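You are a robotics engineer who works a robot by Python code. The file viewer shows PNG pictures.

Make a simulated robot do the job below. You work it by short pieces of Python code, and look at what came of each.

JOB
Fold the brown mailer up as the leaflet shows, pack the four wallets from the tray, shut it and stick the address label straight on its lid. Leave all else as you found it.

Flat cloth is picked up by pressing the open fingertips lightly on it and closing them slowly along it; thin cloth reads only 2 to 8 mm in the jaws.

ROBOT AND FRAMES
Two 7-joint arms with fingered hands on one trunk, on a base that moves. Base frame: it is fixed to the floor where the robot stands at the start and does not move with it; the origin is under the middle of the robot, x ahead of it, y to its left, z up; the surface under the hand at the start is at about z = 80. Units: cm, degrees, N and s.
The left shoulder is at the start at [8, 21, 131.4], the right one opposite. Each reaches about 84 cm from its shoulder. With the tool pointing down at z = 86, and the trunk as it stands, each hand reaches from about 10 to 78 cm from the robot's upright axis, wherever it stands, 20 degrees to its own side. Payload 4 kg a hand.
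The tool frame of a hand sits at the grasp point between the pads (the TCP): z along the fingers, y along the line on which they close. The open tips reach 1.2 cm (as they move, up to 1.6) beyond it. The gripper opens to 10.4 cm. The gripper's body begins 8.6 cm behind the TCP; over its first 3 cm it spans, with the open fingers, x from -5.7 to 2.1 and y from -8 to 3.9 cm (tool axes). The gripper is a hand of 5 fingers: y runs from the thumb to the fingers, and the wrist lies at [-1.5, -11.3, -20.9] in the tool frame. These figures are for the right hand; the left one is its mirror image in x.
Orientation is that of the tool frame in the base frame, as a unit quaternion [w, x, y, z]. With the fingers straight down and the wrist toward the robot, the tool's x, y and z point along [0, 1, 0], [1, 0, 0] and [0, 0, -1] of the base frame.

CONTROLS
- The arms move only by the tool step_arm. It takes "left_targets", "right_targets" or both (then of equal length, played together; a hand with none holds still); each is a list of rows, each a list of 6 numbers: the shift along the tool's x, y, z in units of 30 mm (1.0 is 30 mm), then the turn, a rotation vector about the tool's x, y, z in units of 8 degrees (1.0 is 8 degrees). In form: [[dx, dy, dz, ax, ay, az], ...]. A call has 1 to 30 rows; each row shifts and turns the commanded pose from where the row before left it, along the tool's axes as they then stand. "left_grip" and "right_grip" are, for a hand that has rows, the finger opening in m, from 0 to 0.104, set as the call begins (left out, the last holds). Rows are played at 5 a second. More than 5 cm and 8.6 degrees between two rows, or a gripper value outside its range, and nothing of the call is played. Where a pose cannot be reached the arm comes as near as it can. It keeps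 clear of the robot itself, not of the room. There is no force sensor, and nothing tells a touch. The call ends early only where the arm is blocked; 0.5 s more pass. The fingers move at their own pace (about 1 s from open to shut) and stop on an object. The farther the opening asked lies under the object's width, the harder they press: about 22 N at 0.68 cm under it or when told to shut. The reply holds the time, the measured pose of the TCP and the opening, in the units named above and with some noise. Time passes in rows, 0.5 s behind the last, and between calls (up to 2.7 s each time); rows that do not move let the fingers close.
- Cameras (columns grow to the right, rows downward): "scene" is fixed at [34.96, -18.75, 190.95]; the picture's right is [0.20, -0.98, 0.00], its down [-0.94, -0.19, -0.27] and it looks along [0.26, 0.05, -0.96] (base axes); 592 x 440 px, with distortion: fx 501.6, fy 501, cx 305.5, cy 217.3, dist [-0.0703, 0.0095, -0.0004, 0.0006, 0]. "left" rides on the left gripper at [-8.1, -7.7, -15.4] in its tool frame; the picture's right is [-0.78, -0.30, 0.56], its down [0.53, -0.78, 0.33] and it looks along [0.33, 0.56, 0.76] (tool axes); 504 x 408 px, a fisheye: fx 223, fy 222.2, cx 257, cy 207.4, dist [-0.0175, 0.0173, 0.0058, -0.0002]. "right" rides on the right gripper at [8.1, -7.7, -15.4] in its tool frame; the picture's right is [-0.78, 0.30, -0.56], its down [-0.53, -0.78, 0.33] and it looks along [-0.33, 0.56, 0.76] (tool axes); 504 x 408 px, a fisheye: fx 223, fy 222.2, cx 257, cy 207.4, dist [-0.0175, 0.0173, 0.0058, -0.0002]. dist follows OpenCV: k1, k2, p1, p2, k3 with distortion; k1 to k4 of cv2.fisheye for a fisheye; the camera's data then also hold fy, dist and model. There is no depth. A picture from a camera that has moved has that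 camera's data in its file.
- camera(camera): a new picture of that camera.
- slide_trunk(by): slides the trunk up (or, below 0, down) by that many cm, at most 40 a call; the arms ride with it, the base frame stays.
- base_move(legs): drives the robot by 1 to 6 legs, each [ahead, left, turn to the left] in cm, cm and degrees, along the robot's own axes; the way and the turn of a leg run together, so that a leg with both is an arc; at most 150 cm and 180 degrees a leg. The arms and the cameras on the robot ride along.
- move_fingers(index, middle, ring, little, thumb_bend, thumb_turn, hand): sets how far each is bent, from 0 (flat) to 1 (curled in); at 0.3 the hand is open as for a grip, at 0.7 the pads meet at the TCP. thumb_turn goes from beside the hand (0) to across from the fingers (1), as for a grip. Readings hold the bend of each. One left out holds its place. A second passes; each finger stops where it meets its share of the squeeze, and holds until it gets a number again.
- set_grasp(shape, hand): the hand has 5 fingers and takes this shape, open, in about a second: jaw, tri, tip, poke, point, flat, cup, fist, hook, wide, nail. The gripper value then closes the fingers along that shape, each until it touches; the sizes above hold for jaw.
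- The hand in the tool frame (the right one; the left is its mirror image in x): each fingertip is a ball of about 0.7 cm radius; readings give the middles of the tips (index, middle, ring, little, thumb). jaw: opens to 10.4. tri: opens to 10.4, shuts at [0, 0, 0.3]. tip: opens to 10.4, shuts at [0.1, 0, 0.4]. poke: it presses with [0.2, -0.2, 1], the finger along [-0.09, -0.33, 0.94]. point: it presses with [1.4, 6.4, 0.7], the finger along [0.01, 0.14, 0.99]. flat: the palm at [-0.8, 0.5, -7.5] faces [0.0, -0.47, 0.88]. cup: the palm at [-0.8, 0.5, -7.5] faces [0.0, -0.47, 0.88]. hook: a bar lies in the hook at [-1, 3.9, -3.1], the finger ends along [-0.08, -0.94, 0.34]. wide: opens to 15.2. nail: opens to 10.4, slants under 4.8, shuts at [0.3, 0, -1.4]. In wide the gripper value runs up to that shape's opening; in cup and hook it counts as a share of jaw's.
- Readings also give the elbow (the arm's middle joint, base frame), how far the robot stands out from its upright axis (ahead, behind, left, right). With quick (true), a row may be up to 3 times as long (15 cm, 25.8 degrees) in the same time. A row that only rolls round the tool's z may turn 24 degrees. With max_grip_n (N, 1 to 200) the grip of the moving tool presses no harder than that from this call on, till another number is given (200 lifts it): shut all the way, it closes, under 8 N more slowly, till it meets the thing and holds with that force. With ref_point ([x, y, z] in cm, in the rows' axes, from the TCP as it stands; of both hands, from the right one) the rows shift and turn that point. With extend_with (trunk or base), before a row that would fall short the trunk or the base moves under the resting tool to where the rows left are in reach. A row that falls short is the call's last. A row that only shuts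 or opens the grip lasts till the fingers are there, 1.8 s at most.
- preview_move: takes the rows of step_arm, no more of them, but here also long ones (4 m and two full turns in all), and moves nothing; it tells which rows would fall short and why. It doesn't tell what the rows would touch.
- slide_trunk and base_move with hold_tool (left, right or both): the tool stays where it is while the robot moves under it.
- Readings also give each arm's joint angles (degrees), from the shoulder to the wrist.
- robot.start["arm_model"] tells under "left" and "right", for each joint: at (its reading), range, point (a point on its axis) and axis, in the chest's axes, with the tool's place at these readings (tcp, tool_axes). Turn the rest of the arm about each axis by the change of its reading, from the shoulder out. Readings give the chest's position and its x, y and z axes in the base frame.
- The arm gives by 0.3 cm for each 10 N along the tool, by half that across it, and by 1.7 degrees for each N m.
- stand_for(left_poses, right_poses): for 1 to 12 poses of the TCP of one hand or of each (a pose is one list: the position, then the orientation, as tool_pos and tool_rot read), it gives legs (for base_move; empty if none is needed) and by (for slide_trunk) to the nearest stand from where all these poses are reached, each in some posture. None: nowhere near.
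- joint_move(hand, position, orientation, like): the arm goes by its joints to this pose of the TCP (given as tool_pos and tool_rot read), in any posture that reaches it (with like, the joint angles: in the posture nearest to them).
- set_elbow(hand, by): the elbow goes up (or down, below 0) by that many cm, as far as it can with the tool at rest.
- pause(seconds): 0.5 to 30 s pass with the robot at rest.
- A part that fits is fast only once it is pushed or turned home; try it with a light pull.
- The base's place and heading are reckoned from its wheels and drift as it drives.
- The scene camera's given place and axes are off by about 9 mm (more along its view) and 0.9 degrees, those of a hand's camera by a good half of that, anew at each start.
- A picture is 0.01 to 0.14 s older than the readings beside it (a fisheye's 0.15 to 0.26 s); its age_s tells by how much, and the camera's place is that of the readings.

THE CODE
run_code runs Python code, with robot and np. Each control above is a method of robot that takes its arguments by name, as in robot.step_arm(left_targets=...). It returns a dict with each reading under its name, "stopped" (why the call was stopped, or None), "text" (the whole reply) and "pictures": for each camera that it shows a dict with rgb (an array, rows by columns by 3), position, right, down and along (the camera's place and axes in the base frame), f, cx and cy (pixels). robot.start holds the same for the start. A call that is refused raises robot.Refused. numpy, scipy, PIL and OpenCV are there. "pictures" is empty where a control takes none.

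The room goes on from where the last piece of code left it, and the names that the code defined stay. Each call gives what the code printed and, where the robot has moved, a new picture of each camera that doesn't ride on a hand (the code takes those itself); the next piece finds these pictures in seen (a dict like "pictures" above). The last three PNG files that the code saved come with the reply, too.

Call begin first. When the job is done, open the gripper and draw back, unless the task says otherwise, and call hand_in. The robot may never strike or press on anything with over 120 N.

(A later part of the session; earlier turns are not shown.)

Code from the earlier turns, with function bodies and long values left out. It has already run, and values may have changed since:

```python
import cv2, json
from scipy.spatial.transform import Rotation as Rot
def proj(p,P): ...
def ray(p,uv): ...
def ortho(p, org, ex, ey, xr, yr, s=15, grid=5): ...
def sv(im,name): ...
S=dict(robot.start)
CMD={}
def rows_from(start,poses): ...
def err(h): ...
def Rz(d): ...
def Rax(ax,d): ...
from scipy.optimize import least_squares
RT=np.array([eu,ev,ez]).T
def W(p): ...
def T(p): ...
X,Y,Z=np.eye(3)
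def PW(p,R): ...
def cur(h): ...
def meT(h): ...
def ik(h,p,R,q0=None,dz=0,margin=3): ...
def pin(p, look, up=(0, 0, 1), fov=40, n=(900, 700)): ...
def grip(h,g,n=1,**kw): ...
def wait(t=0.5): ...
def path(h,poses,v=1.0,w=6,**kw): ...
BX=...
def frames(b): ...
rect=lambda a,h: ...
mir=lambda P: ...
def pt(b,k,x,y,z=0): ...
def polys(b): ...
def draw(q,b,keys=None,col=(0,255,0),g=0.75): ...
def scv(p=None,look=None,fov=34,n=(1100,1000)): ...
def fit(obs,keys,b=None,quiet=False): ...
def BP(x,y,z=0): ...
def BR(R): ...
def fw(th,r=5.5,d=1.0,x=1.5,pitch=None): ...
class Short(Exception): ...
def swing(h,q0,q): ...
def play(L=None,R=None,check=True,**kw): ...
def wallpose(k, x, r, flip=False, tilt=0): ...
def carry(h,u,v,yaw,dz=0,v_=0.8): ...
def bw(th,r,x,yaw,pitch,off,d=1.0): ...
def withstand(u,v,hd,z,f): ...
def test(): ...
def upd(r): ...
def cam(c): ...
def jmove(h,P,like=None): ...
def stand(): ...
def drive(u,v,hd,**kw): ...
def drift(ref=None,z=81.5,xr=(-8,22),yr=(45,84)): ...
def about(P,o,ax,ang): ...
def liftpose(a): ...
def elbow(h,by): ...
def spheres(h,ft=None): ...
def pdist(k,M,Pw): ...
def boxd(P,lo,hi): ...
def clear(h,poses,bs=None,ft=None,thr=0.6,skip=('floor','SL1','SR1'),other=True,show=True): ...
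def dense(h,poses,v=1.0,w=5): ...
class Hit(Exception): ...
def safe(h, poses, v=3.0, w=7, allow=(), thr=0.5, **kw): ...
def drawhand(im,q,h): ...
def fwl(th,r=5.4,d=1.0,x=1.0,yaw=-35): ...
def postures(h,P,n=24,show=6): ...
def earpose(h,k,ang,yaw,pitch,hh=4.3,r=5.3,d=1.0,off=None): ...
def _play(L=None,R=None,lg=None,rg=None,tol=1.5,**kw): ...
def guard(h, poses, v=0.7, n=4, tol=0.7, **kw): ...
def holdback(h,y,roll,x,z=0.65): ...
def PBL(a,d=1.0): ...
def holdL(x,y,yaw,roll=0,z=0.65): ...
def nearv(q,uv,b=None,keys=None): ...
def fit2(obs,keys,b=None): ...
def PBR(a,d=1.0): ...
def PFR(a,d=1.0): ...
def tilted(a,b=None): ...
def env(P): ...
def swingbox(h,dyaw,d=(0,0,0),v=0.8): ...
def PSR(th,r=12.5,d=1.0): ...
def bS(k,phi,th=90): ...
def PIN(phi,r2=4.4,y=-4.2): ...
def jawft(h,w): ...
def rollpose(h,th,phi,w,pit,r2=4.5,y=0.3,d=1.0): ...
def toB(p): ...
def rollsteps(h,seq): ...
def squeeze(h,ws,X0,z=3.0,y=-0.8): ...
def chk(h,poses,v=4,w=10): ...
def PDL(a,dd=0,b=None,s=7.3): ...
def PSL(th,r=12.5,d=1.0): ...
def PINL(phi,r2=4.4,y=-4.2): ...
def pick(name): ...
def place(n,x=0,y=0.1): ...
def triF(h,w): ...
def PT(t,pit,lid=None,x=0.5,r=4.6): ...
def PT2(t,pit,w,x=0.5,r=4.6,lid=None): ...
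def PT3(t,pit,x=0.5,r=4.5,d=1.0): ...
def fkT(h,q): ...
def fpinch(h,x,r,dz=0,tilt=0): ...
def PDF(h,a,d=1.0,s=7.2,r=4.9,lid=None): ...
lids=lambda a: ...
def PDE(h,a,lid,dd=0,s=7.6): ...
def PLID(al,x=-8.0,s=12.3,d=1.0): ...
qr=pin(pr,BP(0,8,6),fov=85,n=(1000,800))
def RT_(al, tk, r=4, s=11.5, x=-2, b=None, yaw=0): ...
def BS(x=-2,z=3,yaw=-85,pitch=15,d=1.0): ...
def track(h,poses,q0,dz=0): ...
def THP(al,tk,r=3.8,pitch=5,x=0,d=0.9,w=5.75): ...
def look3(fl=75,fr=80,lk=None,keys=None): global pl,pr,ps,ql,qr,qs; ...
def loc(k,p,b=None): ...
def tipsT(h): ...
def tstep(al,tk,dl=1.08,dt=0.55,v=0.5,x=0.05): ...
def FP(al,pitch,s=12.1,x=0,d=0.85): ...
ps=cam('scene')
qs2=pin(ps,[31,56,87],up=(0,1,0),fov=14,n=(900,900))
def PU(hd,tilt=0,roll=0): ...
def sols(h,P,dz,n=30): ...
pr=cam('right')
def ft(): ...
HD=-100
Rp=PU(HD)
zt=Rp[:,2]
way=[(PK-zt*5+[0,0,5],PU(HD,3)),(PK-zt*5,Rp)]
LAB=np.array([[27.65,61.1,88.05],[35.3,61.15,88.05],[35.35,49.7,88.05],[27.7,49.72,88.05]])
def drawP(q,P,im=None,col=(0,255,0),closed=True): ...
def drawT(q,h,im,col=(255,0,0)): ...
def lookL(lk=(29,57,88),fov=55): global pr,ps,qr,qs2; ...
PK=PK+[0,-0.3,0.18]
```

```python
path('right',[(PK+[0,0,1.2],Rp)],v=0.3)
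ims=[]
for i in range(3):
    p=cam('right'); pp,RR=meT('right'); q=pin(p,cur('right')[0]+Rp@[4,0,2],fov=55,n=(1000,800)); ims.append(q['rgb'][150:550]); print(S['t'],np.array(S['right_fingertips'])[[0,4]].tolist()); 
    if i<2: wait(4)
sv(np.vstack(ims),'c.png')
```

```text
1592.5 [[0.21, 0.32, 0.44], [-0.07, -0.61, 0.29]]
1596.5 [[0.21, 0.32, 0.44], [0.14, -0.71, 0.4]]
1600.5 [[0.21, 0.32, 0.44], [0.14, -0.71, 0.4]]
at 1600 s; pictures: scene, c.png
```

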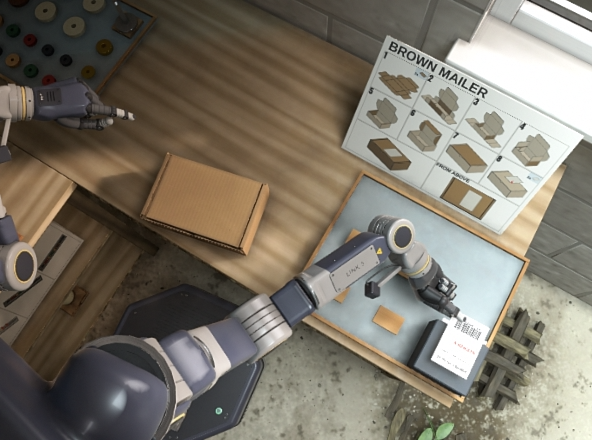

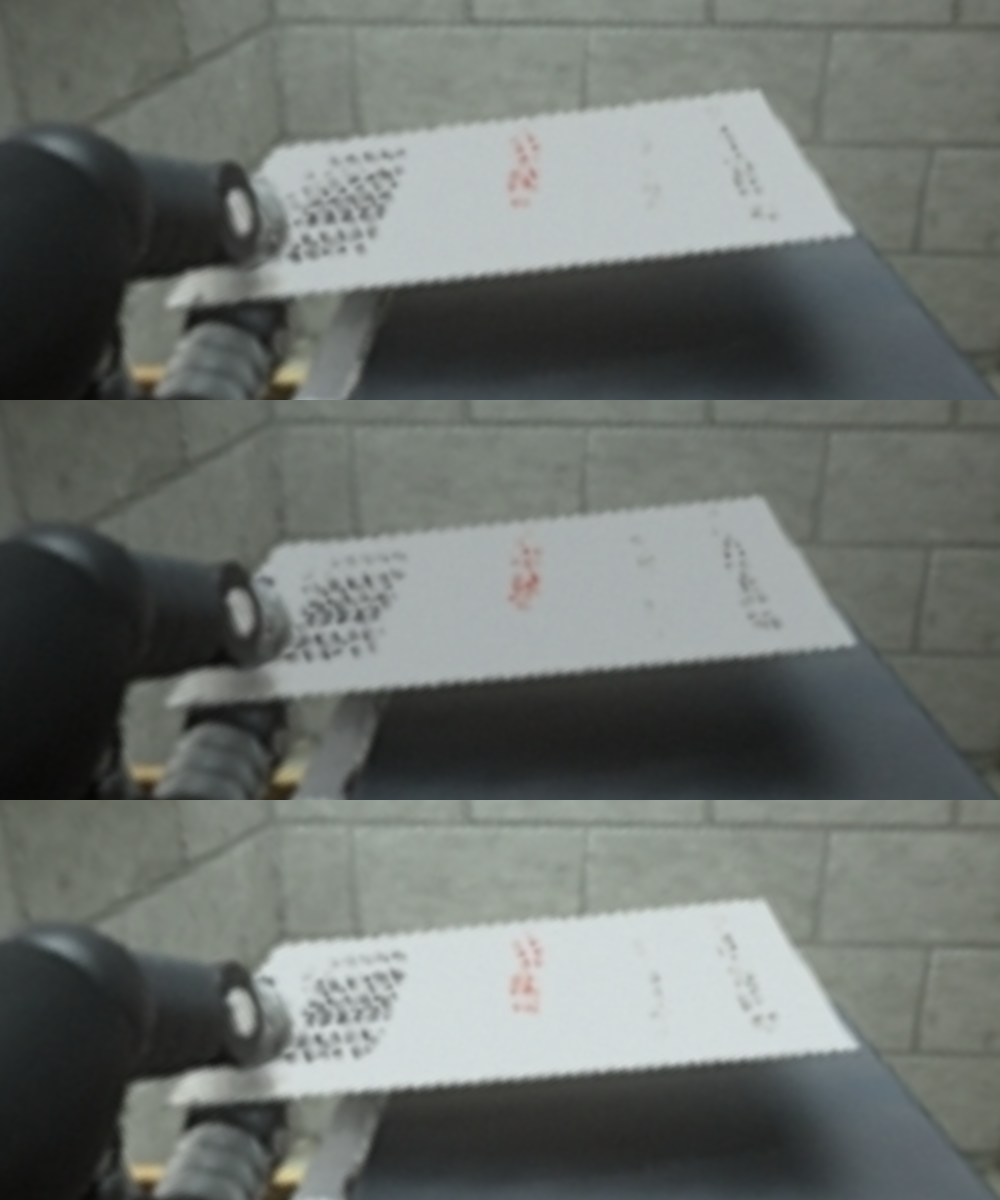

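```python
path('right',[(PK+[-1,0,4],Rp),(PK+[-5,0,11],PU(-90,5))],v=1.0); print(S['right_joint angles'])
qa=np.array(S['right_joint angles'],float)
Ph=(BP(4,-4.5,15),PU(91,23)); Pp=(BP(4,-4.5,9.7),PU(91,23))
for q0 in ([40,15,-50,90,-130,80,-95],[60,30,-80,90,-120,70,-85],[26,1,-20,86,-147,94,-101]):
    q2,e_,pts=ik('right',*Ph,q0=q0); q3,e3,_=ik('right',*Pp,q0=q2); print(q2.round(0),round(e_,2),pts[3].round(0),q3.round(0))
q2=ik('right',*Ph,q0=[40,15,-50,90,-130,80,-95])[0]
for t in np.linspace(0,1,11):
    p,R=fkT('right',qa+(q2-qa)*t); print(p.round(0),R[:,2].round(2),(-R[:,1]).round(2),(p+R@[10,0,3]).round(0))
```

```text
[24.3, 22.8, 2.2, 79.8, -45.6, -84.1, -112.3]
[  89.   13.  -95.  108. -137.   96.  -68.] 0.0 [ -1.  24. 103.] [  97.   17. -108.  100. -136.   85.  -71.]
[  83.   29. -101.  108. -125.   84.  -57.] 0.0 [  7.  26. 106.] [  87.   28. -109.  100. -127.   76.  -63.]
[  25.   -0.  -21.  108. -149.  104.  -79.] 0.0 [ -8.  22. 102.] [  25.   -3.  -21.  100. -151.   96.  -85.]
[24. 60. 99.] [ 1.    0.   -0.08] [ 0.08 -0.01  1.  ] [27. 50. 99.]
[ 26.  65. 107.] [0.95 0.19 0.25] [-0.21 -0.22  0.95] [ 31.  56. 106.]
[ 23.  71. 115.] [0.76 0.36 0.54] [-0.38 -0.43  0.82] [ 31.  64. 115.]
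[ 17.  75. 121.] [0.47 0.49 0.73] [-0.4  -0.62  0.68] [ 26.  71. 122.]
[  7.  78. 124.] [0.12 0.58 0.8 ] [-0.3  -0.75  0.59] [ 17.  77. 127.]
[ -3.  79. 123.] [-0.23  0.61  0.76] [-0.15 -0.79  0.59] [  6.  81. 128.]
[-13.  77. 119.] [-0.55  0.57  0.61] [-0.03 -0.74  0.67] [ -6.  82. 125.]
[-21.  72. 113.] [-0.79  0.48  0.39] [ 0.02 -0.61  0.8 ] [-17.  80. 119.]
[-25.  66. 106.] [-0.93  0.34  0.13] [-0.03 -0.41  0.91] [-24.  76. 111.]
[-27.  59. 100.] [-0.98  0.17 -0.14] [-0.18 -0.2   0.96] [-28.  69. 102.]
[-25.  52.  95.] [-0.92 -0.02 -0.39] [-0.39 -0.01  0.92] [-28.  62.  94.]
at 1603 s; pictures: scene
```

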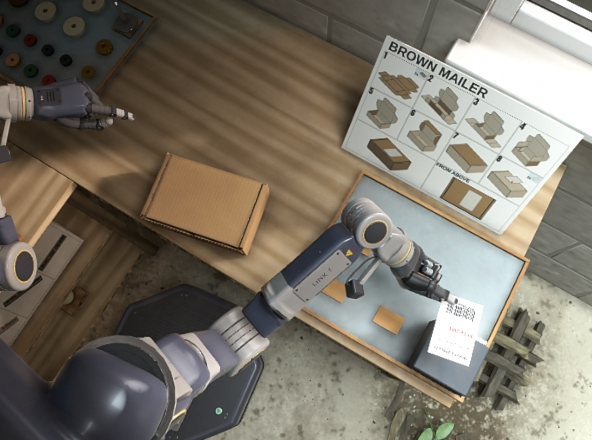

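```python
Ph=(BP(4,-4.5,16),PU(91,18))
q2=ik('right',*Ph,q0=[25,0,-21,100,-149,100,-85])[0]; print(q2.round(0))
qm=np.array([15,8,-10,86,-92,0,-92.])
Qs=[qa+(qm-qa)*t for t in np.linspace(0,1,21)[1:]]+[qm+(q2-qm)*t for t in np.linspace(0,1,21)[1:]]
Ps=[fkT('right',q) for q in Qs]; Ps[-1]=Ph
LT=np.array([[-1.5,0,-1.8],[10.5,0,0],[9,0,7.8],[-2.5,0,6]])
for p,R in Ps[1::3]:
    C=p+LT@R.T; print(p.round(0),R[:,2].round(2),(-R[:,1]).round(2),{k:round(float(v.min())) for k,v in env(C).items() if v.min()<15})
clear('right',Ps,thr=6)
L=[PW(*p) for p in dense('right',Ps,3,6)]; print(len(L))
print(robot.preview_move(right_targets=rows_from(CMD['right'],L[1::2][:30]))['text'][:300])
```

```text
[  27.   -0.  -19.  108. -144.  105.  -81.]
[ 24.  62. 101.] [0.99 0.11 0.05] [-0.04 -0.08  1.  ] {'disp': 12}
[ 23.  67. 105.] [0.93 0.27 0.24] [-0.19 -0.2   0.96] {'disp': 15}
[ 20.  71. 108.] [0.81 0.42 0.4 ] [-0.27 -0.34  0.9 ] {}
[ 15.  75. 110.] [0.64 0.55 0.53] [-0.29 -0.46  0.84] {}
[  8.  78. 112.] [0.42 0.66 0.62] [-0.25 -0.57  0.78] {}
[ -0.  80. 113.] [0.17 0.73 0.66] [-0.16 -0.64  0.75] {}
[ -9.  80. 112.] [-0.08  0.75  0.65] [-0.05 -0.66  0.75] {}
[-15.  78. 112.] [-0.35  0.7   0.62] [ 0.02 -0.66  0.75] {}
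[-21.  75. 111.] [-0.59  0.61  0.53] [ 0.07 -0.62  0.79] {}
[-25.  71. 108.] [-0.78  0.49  0.38] [ 0.08 -0.53  0.84] {}
[-27.  66. 105.] [-0.91  0.36  0.2 ] [ 0.03 -0.41  0.91] {}
[-28.  61. 101.] [-0.97  0.22 -0.  ] [-0.06 -0.27  0.96] {}
[-27.  55.  98.] [-0.98  0.08 -0.2 ] [-0.2  -0.11  0.97] {}
clear right lid/idx1 5.7@39; lid/idx2 5.8@39
40
every row is in reach
right fingertips at the last pose, as now bent (base frame): [[57.1, 6.9, 95.4], [54.4, 1.7, 98.0], [52.6, 1.6, 98.4], [51.4, 1.6, 98.7], [57.0, 7.2, 96.4]]
at 1603 s; pictures: scene
```

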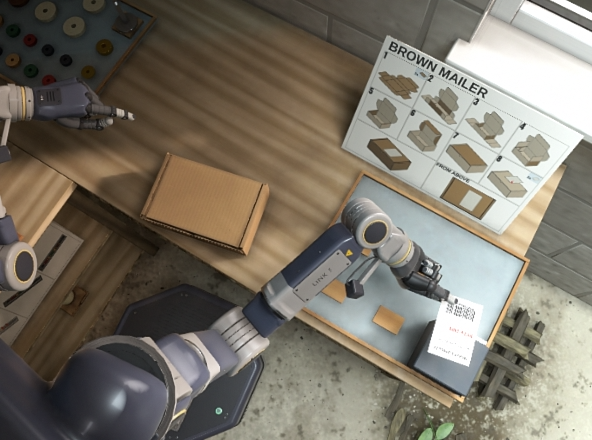

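```python
Qs=[qa+(qm-qa)*t for t in np.linspace(0,1,31)[1:]]+[qm+(q2-qm)*t for t in np.linspace(0,1,31)[1:]]
Ps=[fkT('right',q) for q in Qs]; Ps[-1]=Ph; L=[PW(*p) for p in Ps]
for a,b in ((0,18),(18,44),(44,60)):
    play(R=L[a:b]); print(S['right_joint angles'],np.array(S['right_fingertips'])[[0,4]].tolist())
wait(0.7); ps=cam('scene'); pr=cam('right'); pl=cam('left'); c=cur('right')[0]+cur('right')[1]@[4,0,2]
qs=pin(ps,c,up=(0,1,0),fov=20,n=(1000,900)); qr=pin(pr,c,fov=70,n=(1000,800)); ql=pin(pl,c,fov=60,n=(1000,800))
sv(qs['rgb'],'a.png'); sv(qr['rgb'],'b.png'); sv(ql['rgb'],'c.png')
```

```text
[24.1, 13.8, -11.5, 84.5, -71.9, -34.8, -100.5] [[0.21, 0.32, 0.44], [0.13, -0.77, 0.29]]
[68.7, 54.5, -112.4, 97.1, -50.7, -2.7, -100.9] [[0.21, 0.32, 0.44], [0.02, -0.66, 0.3]]
[43.1, 96.3, -144.3, 108.6, -34.7, 8.6, -81.7] [[0.21, 0.32, 0.44], [0.02, -0.66, 0.3]]
at 1617 s; pictures: scene, a.png, b.png, c.png
```

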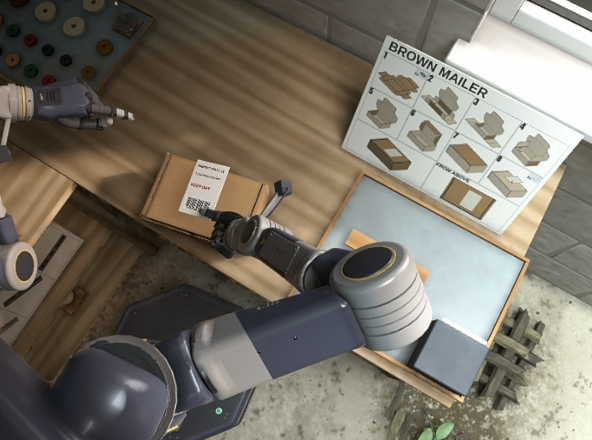

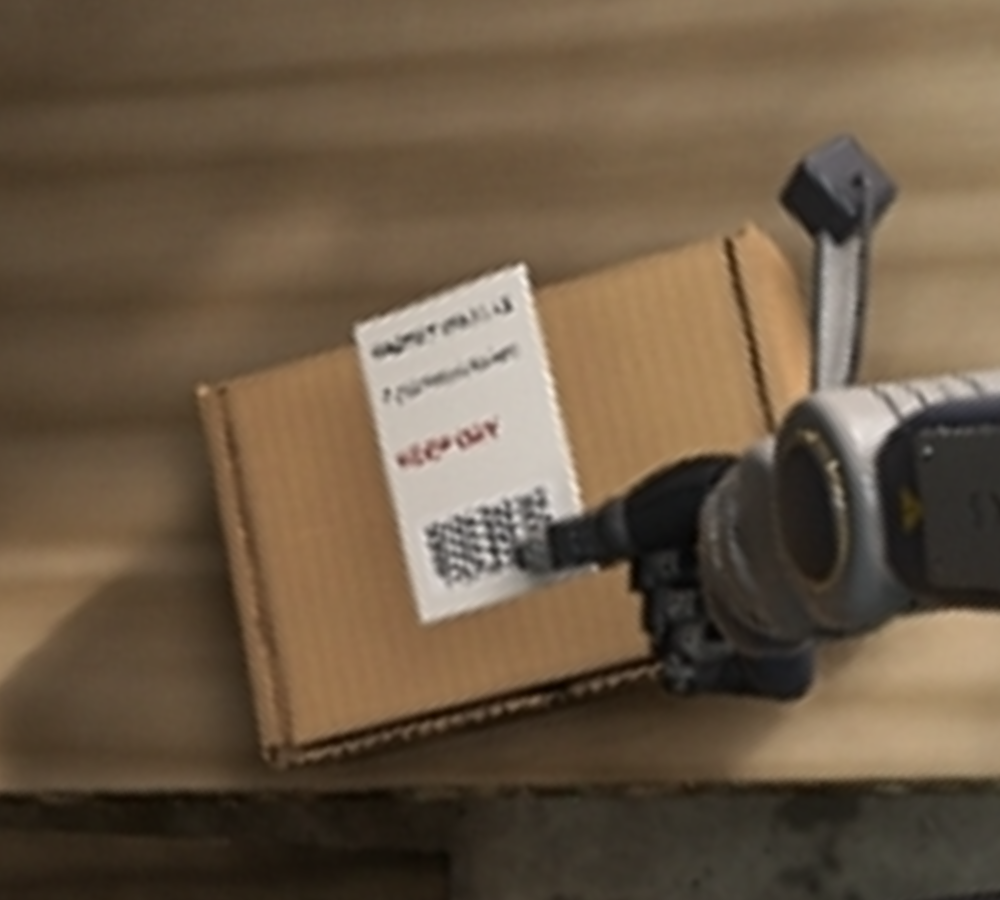

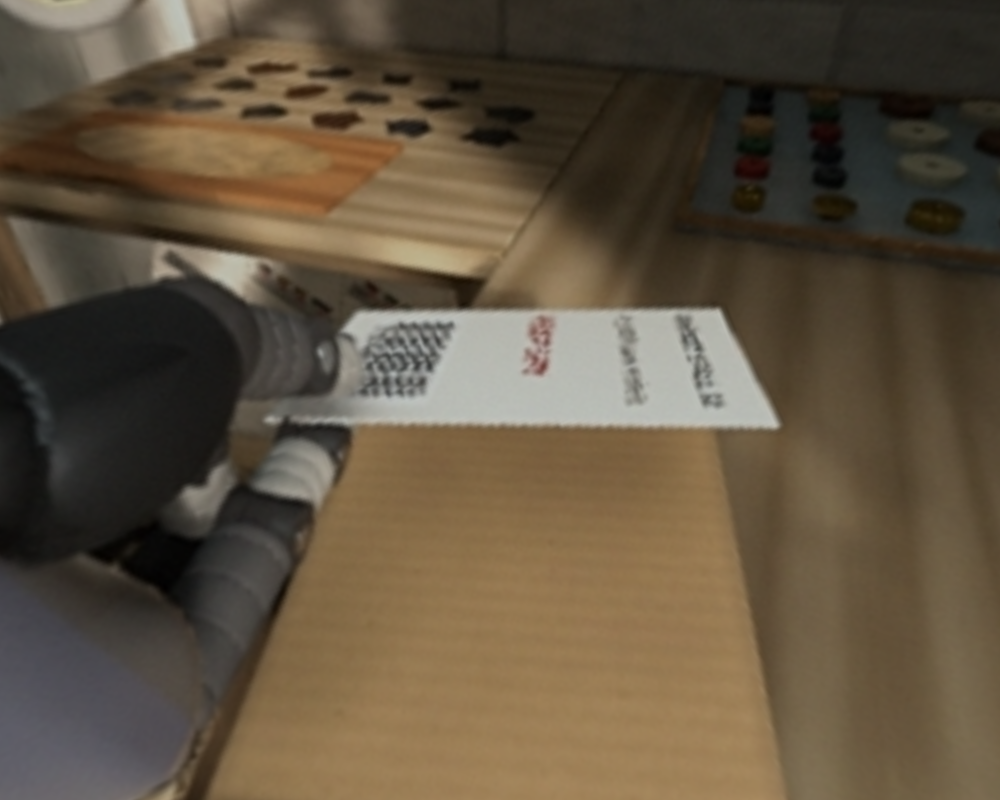

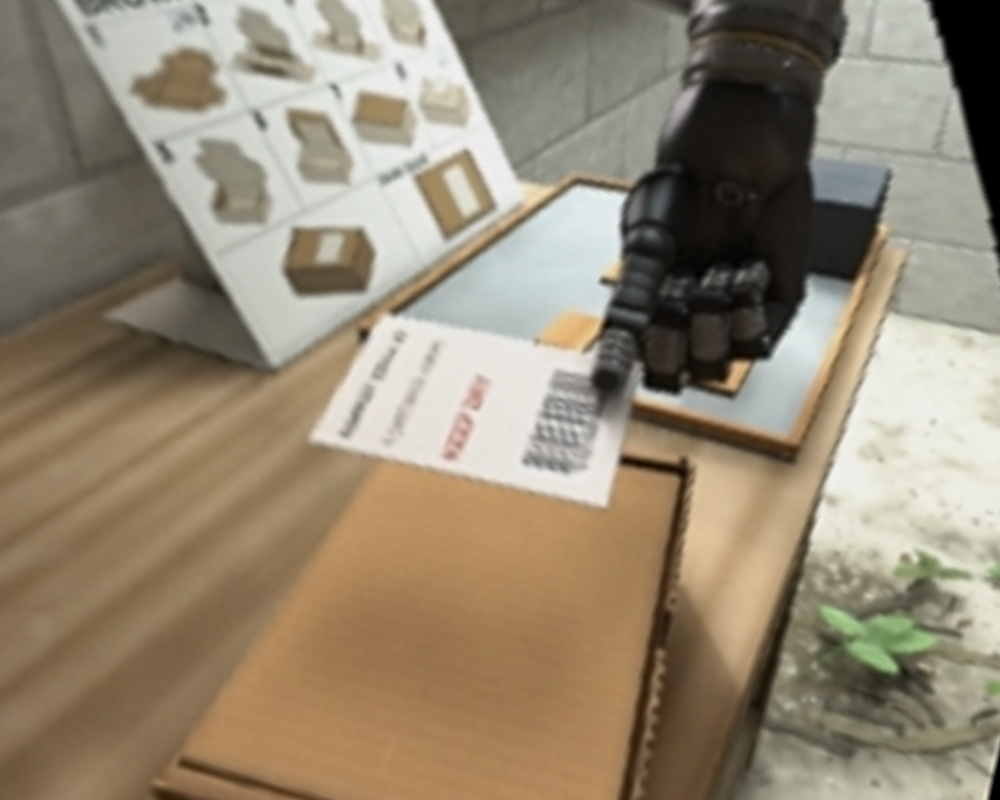

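```python
print(T(S['right_elbow'])); elbow('right',-14); wait(0.7)
def look4(fs=20,fr=70,fl=60):
    global ps,pr,pl,qs,qr,ql
    ps=cam('scene'); pr=cam('right'); pl=cam('left'); c=cur('right')[0]+cur('right')[1]@[4,0,2]
    qs=pin(ps,c,up=(0,1,0),fov=fs,n=(1000,900)); qr=pin(pr,c,fov=fr,n=(1000,800)); ql=pin(pl,c,fov=fl,n=(1000,800))
look4(); sv(qs['rgb'],'a.png'); sv(qr['rgb'],'b.png'); sv(ql['rgb'],'c.png')
```

```text
[  9.9015856   47.67041239 137.36      ]
right [ 16.9  37.  122.4] [67.3, 69.8, -120.5, 108.8, -94.6, 42.6, -46.5] (array([-0.2 , -0.24,  0.2 ]), array([-0.2,  0.2,  0. ]))
at 1620 s; pictures: scene, a.png, b.png, c.png
```

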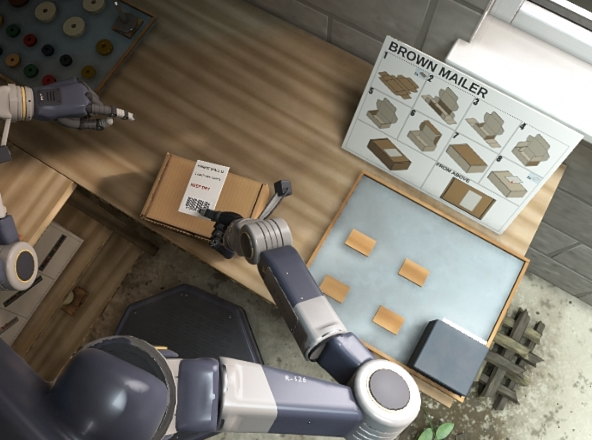

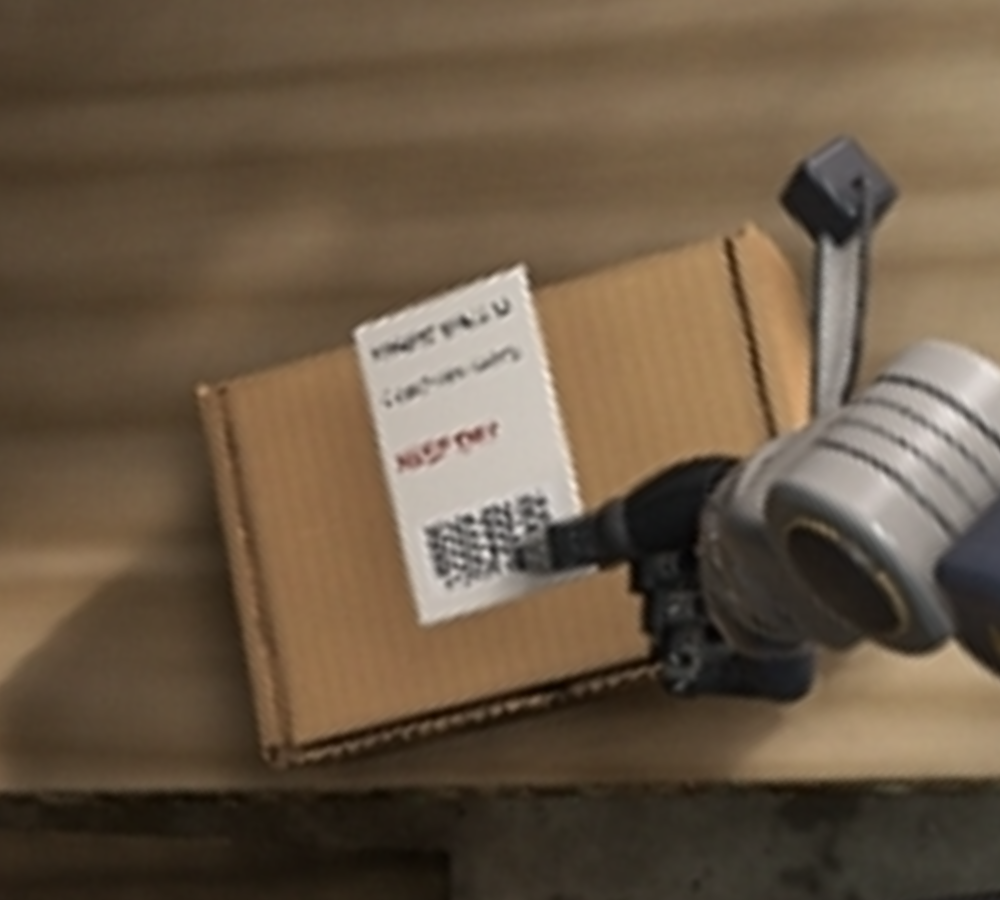

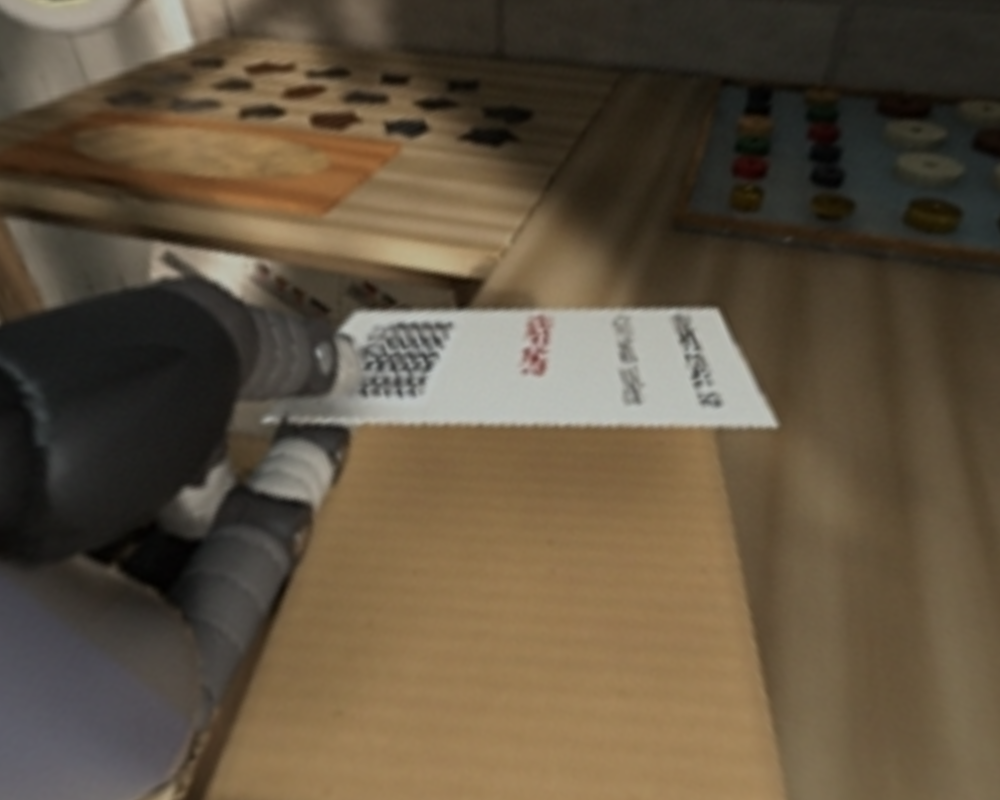

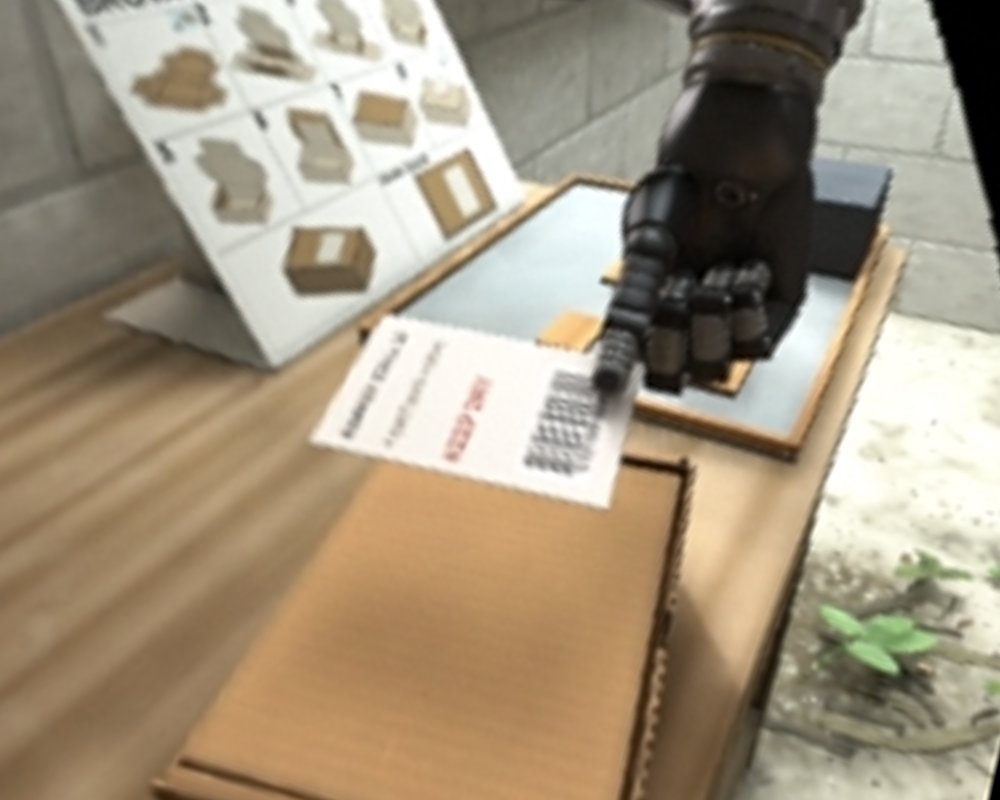

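```python
LC=dict(TL=(-3.8,5.7,0),TR=(3.8,5.7,0),BR=(3.8,-5.7,0),BL=(-3.8,-5.7,0))
def fitL(obs,x0=None):
    p0=cur('right')[0]+cur('right')[1]@[4,0,2] if x0 is None else x0
    def f(x):
        R=Rot.from_rotvec(x[3:]).as_matrix(); r=[]
        for q,k,uv in obs:
            e=W(x[:3]+R@np.array(LC[k]))-q['position']; d=ray(q,uv); r+=list(e-d*(e@d))
        return r
    s=least_squares(f,np.r_[p0,0,-0.3,0.2]); R=Rot.from_rotvec(s.x[3:]).as_matrix(); print(np.linalg.norm(s.fun.reshape(-1,3),axis=1).round(2))
    Rb=Rz(-BX['yaw'])@R; print('centre',toB(s.x[:3]).round(2),'yaw %.1f'%np.degrees(np.arctan2(-Rb[0,1],Rb[1,1])),'long slope %.1f'%np.degrees(np.arcsin(Rb[2,1])),'tilt %.1f'%np.degrees(np.arcsin(Rb[2,0])),{k:toB(s.x[:3]+R@np.array(c)).round(2).tolist() for k,c in LC.items()})
    return s.x[:3],R
def Lpoly(P): return np.array([P[0]+P[1]@np.array(c) for c in LC.values()])
fit([(qs,('SL',7.7,7.4),(196,386)),(qs,('SR',-7.7,7.4),(752,223)),(qs,('SL',-7.7,7.4),(264,760)),(ql,('SL',7.7,7.4),(153,787)),(ql,('F',-11.62,7.4),(690,460))],['u','v','yaw'])
LP=fitL([(qs,'TL',(353,329)),(qs,'TR',(524,265)),(qs,'BL',(422,627)),(qr,'TL',(719,308)),(qr,'TR',(779,428)),(qr,'BL',(354,310)),(qr,'BR',(260,421)),(ql,'TL',(309,442)),(ql,'TR',(387,316)),(ql,'BL',(608,508))])
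p,R=cur('right'); LH=(R.T@(LP[0]-p),R.T@LP[1]); print(LH, LP[1].T@(tipsT('right')[0]-LP[0]),LP[1].T@(tipsT('right')[4]-LP[0]))
K2=['F','B','lid','SL','SR']
for q,n in ((qs,'a'),(qr,'b'),(ql,'c')): sv(drawP(q,Lpoly(LP),draw(q,BX,K2,g=0.9),col=(255,0,0)),n+'.png')
```

```text
{'u': -29.58, 'v': 55.22, 'yaw': 12.18} [0.11 0.26 0.25 0.15 0.12]
[0.13 0.15 0.27 0.23 0.17 0.16 0.15 0.08 0.16 0.03]
centre [ 1.69  0.1  15.94] yaw -0.0 long slope 3.3 tilt 12.9 {'TL': [-2.01, 5.84, 15.42], 'TR': [5.4, 5.74, 17.12], 'BR': [5.39, -5.64, 16.46], 'BL': [-2.01, -5.54, 14.76]}
(array([ 4.17056197, -0.85963758,  2.83155037]), array([[ 0.17562979,  0.97949102, -0.09874982],
       [ 0.08332077, -0.11473877, -0.98989528],
       [-0.98092397,  0.16562719, -0.10176349]])) [ 2.01167712 -4.57943541 -0.40111192] [ 2.02969153 -4.67269529  0.60242087]
at 1620 s; pictures: a.png, b.png, c.png
```

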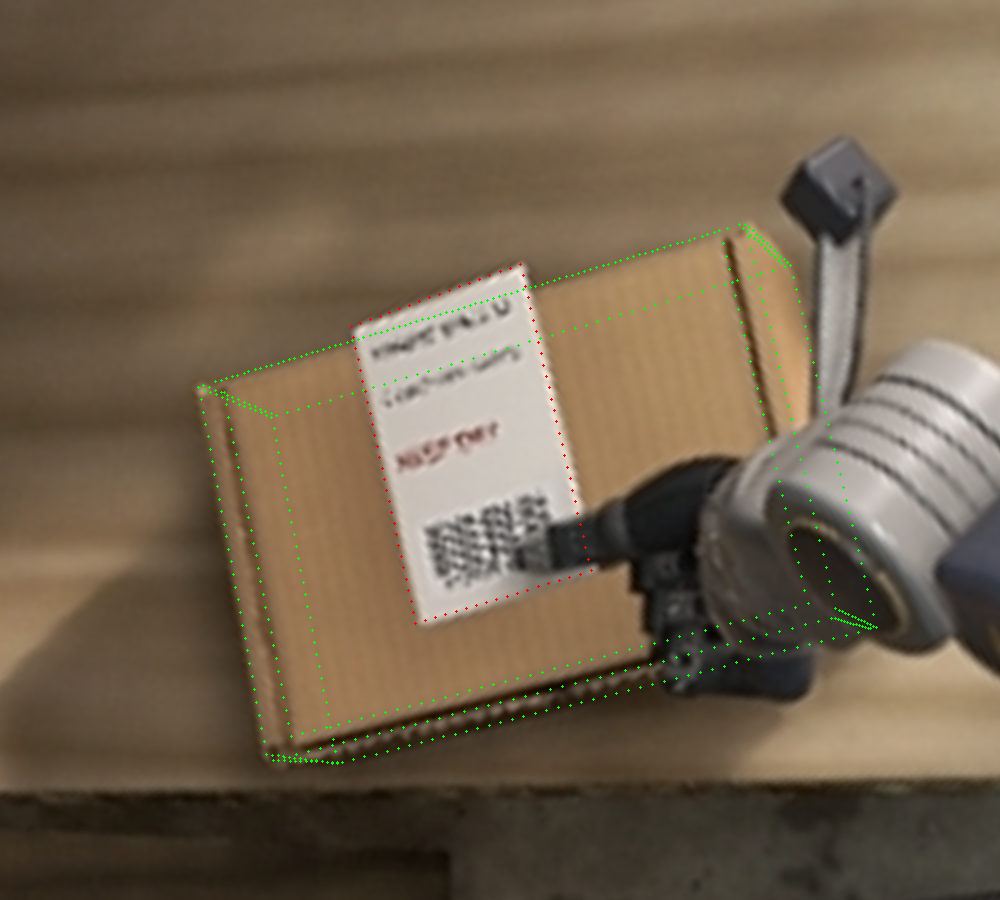

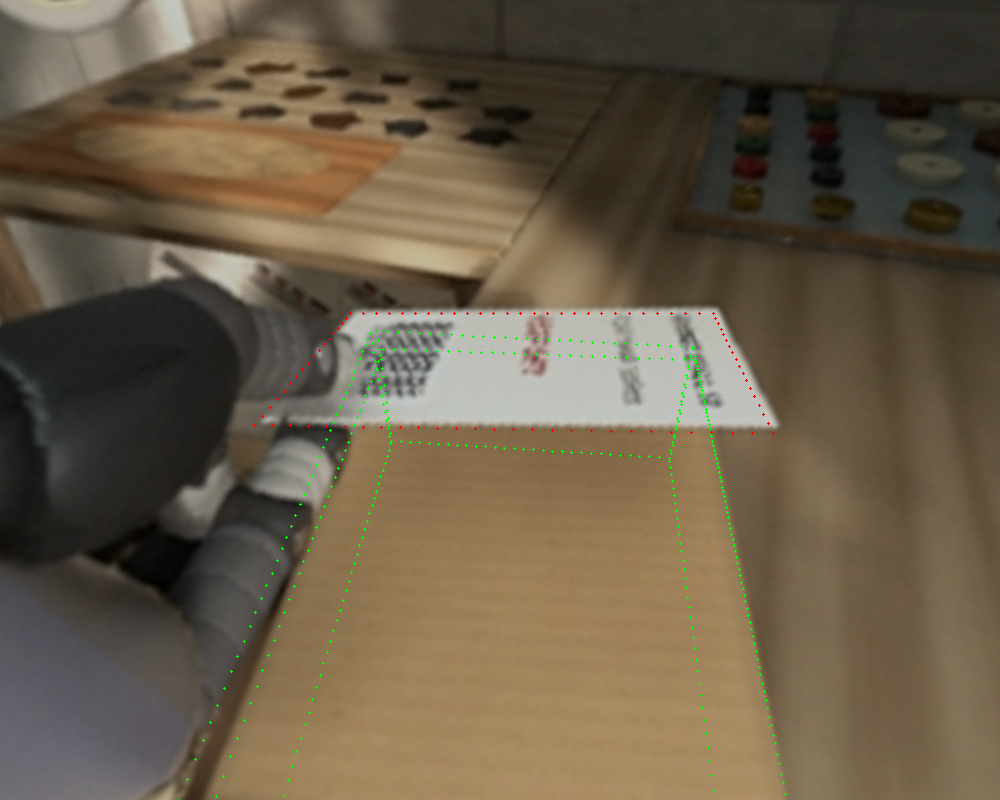

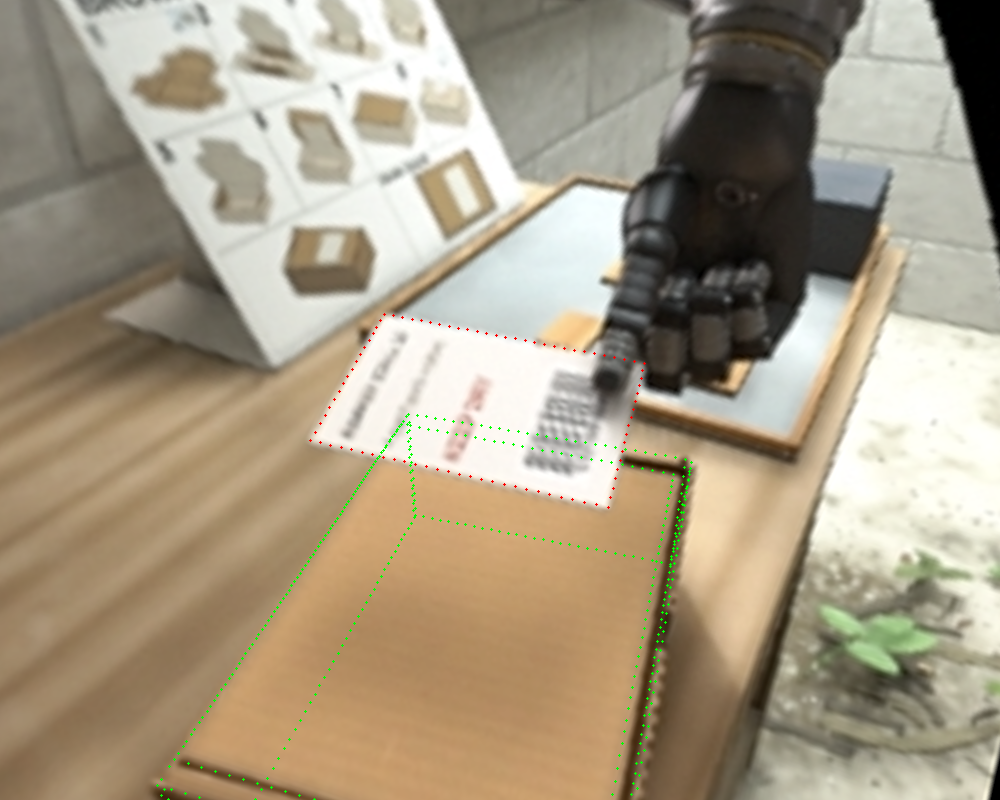

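```python
def LPOSE(h,tilt=21,x=-1.85,y=0.0,yaw=0.0,slope=1.7):
    Rl=Rz(BX['yaw']+yaw)@Rax(X,slope)@Rax(Y,-tilt); e=BP(x,y,7.33+h); c=e+Rl@[3.8,0,0]
    R=Rl@LH[1].T; return (c-R@LH[0],R)
for t in (17,19,21,23): print(t,end=' '); clear('right',LPOSE(0,t),thr=0.8)
chk('right',[LPOSE(4),LPOSE(0)])
path('right',[LPOSE(4)],v=0.8,w=2); path('right',[LPOSE(1.0)],v=0.4); wait(0.7); print(S['right_joint angles'],err('right'))
look4(); p,R=cur('right'); LP=(p+R@LH[0],R@LH[1])
for q,n in ((qs,'a'),(qr,'b'),(ql,'c')): sv(drawP(q,Lpoly(LP),draw(q,BX,K2,g=0.9),col=(255,0,0)),n+'.png')
```

```text
17 clear right DR/idx1 0.5@0; F/mid1 0.6@0; FR/mid1 0.8@0; SR/idx1 0.7@0; SR/mid1 0.6@0; SR2/idx1 0.2@0; SR2/mid1 0.4@0; lid/idx1 -0.9@0; lid/idx2 -0.9@0; lid/mid1 -0.1@0; lid/mid2 0.0@0; tuck/mid1 0.4@0; tuck/mid2 0.5@0
19 clear right SR2/idx1 0.6@0; lid/idx1 -0.9@0; lid/idx2 -0.8@0; lid/mid1 0.2@0; lid/mid2 0.3@0; tuck/mid1 0.7@0; tuck/mid2 0.8@0
21 clear right lid/idx1 -0.5@0; lid/idx2 -0.4@0; lid/mid1 0.5@0; lid/mid2 0.6@0
23 clear right lid/idx1 -0.2@0; lid/idx2 -0.1@0
right min [  60.   64. -125.  101. -108.   42.  -36.    0.] max [  60.4   68.9 -121.4  107.1 -105.9   45.5  -33.6    0. ]
[59.6, 66.7, -125.6, 103.7, -108.6, 41.1, -34.0] (array([-0.03,  0.03, -0.11]), array([ 0. , -0.2,  0.2]))
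at 1624 s; pictures: scene, a.png, b.png, c.png
```

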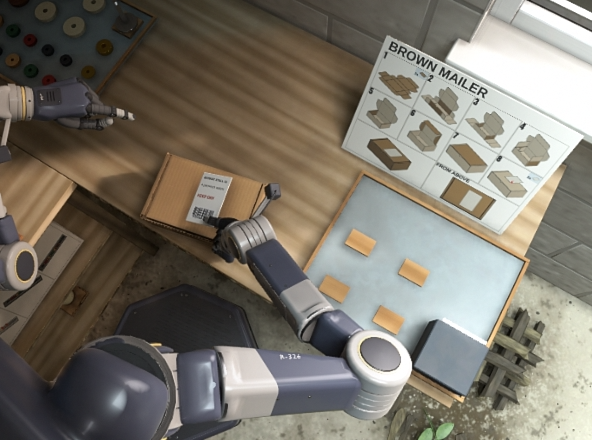

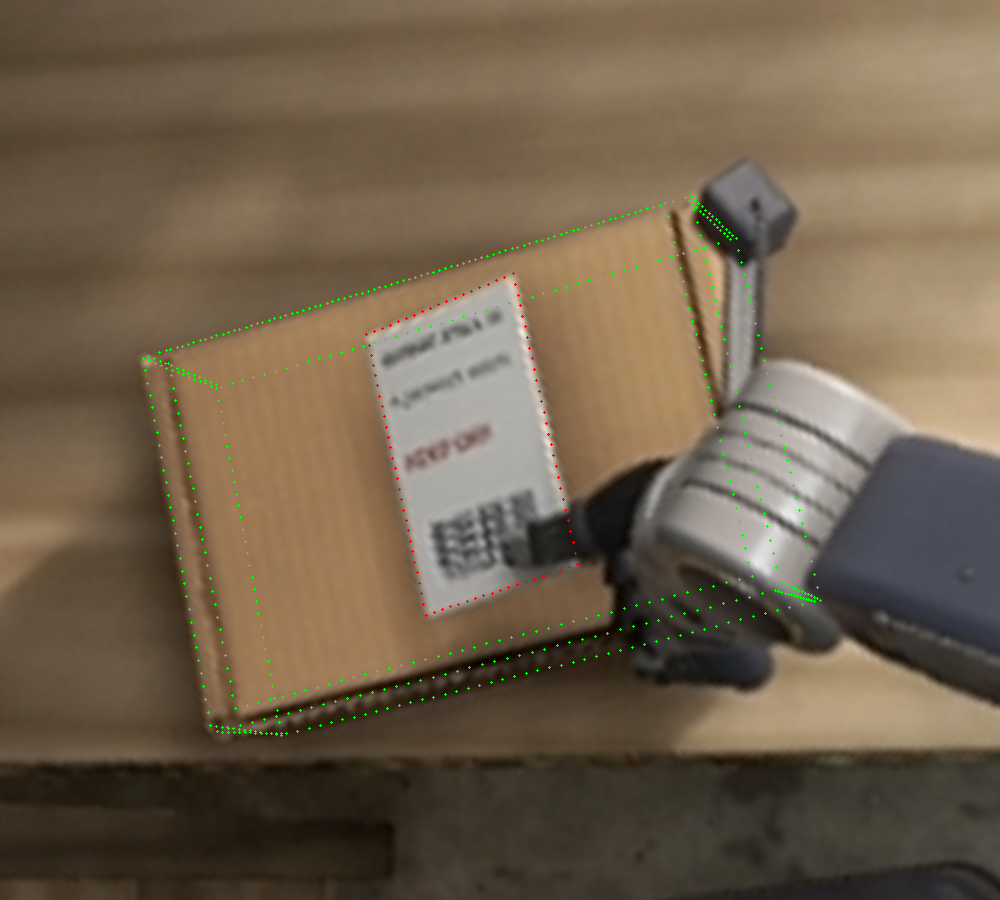

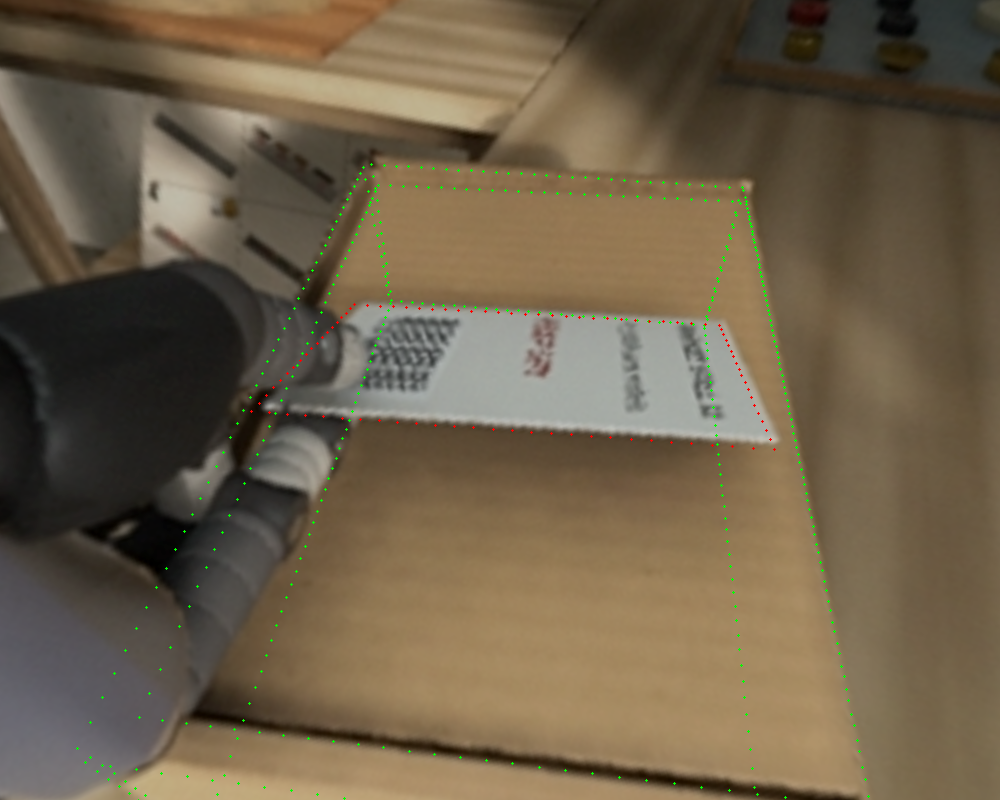

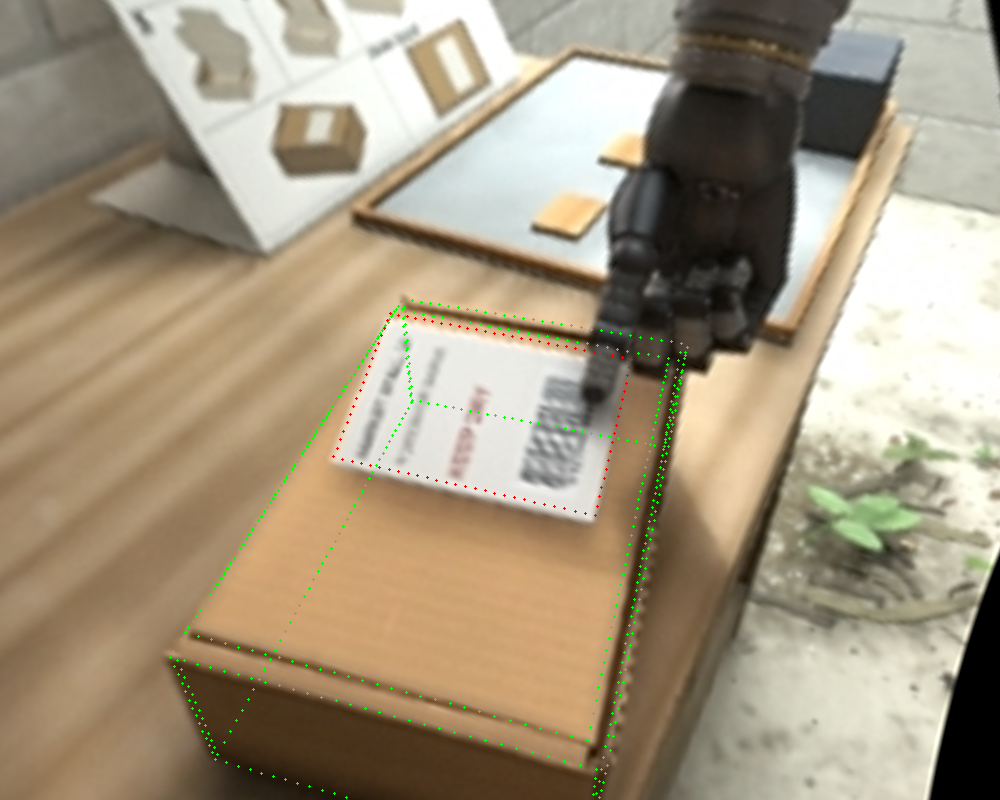

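```python
from scipy.ndimage import map_coordinates,gaussian_filter
def edgefit(p,a,b,nrm,w=0.7,ch=None,mode='grad',sign=1,n=40):
    # a,b,nrm in box frame; returns offsets (cm along nrm) at a and b
    img=p['rgb'].astype(float); g=img.mean(2) if ch is None else img[...,ch]
    ts=np.linspace(0,1,n); os_=np.arange(-w,w+1e-6,0.02); a=np.array(a,float); b=np.array(b,float); nrm=np.array(nrm,float)
    Pb=a+(b-a)*ts[:,None,None]+nrm*os_[None,:,None]; Pt=BP(0,0,0)+Pb@Rz(BX['yaw']).T
    uv=proj(p,Pt@RT.T); I=map_coordinates(g,[uv[...,1],uv[...,0]],order=3); I=gaussian_filter(I,(1.5,3))
    D=sign*np.gradient(I,axis=1) if mode=='grad' else -I
    o=os_[3:-3][D[:,3:-3].argmax(1)]; c=np.polyfit(ts,o,1); r=o-np.polyval(c,ts); ok=abs(r)<max(0.06,2*r.std()); c=np.polyfit(ts[ok],o[ok],1)
    d=(b-a)[:2]; d2=d+c[0]*nrm[:2]; ang=np.degrees(np.arctan2(d[0]*d2[1]-d[1]*d2[0],d@d2))
    return round(float(c[1]+c[0]/2),2),round(float(ang),2),round(float(r[ok].std()),2)
def meas(h=1.0,cams=('scene','left','right')):
    for c in cams:
        p=cam(c); z=7.33+h
        print(c,'label left',edgefit(p,(-1.85,-5,z-0.15),(-1.85,5,z+0.15),(1,0,0),ch=2),'| gapL',edgefit(p,(-10.95,-6,7.3),(-10.95,6.5,7.5),(1,0,0),w=0.45,mode='min'),'gapR',edgefit(p,(10.95,0,7.4),(10.95,6.5,7.5),(1,0,0),w=0.5,mode='min'),'back',edgefit(p,(-10,7.8,7.5),(10,7.8,7.5),(0,1,0),w=0.6,ch=0,sign=-1),'front gap',edgefit(p,(-10,-7.4,7.15),(3,-7.4,7.15),(0,1,0),w=0.6,ch=0,sign=1))
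meas(); meas(cams=('scene',))
def oB(p,z,s=36): return ortho(p,W(BP(0,0,z)),W(BR(np.eye(3))@X),W(BR(np.eye(3))@Y),(-14,14),(-10,10),s=s,grid=2)
sv(oB(ps,7.5),'a.png'); sv(oB(pl,7.5),'b.png')
```

```text
scene label left (-0.0, 0.37, 0.01) | gapL (0.1, 0.04, 0.03) gapR (0.07, -0.22, 0.02) back (-0.27, -0.16, 0.01) front gap (-0.23, -0.16, 0.01)
left label left (-0.37, -0.51, 0.02) | gapL (0.03, -0.25, 0.01) gapR (0.08, -0.53, 0.02) back (-0.2, -0.42, 0.05) front gap (-0.08, -0.18, 0.01)
right label left (-0.15, 0.6, 0.01) | gapL (0.04, 2.76, 0.14) gapR (-0.18, -0.58, 0.01) back (-0.03, -0.43, 0.01) front gap (0.03, -1.16, 0.05)
scene label left (0.0, 0.37, 0.01) | gapL (0.1, 0.04, 0.03) gapR (0.07, -0.22, 0.01) back (-0.28, -0.17, 0.01) front gap (-0.23, -0.15, 0.01)
at 1624 s; pictures: a.png, b.png
```

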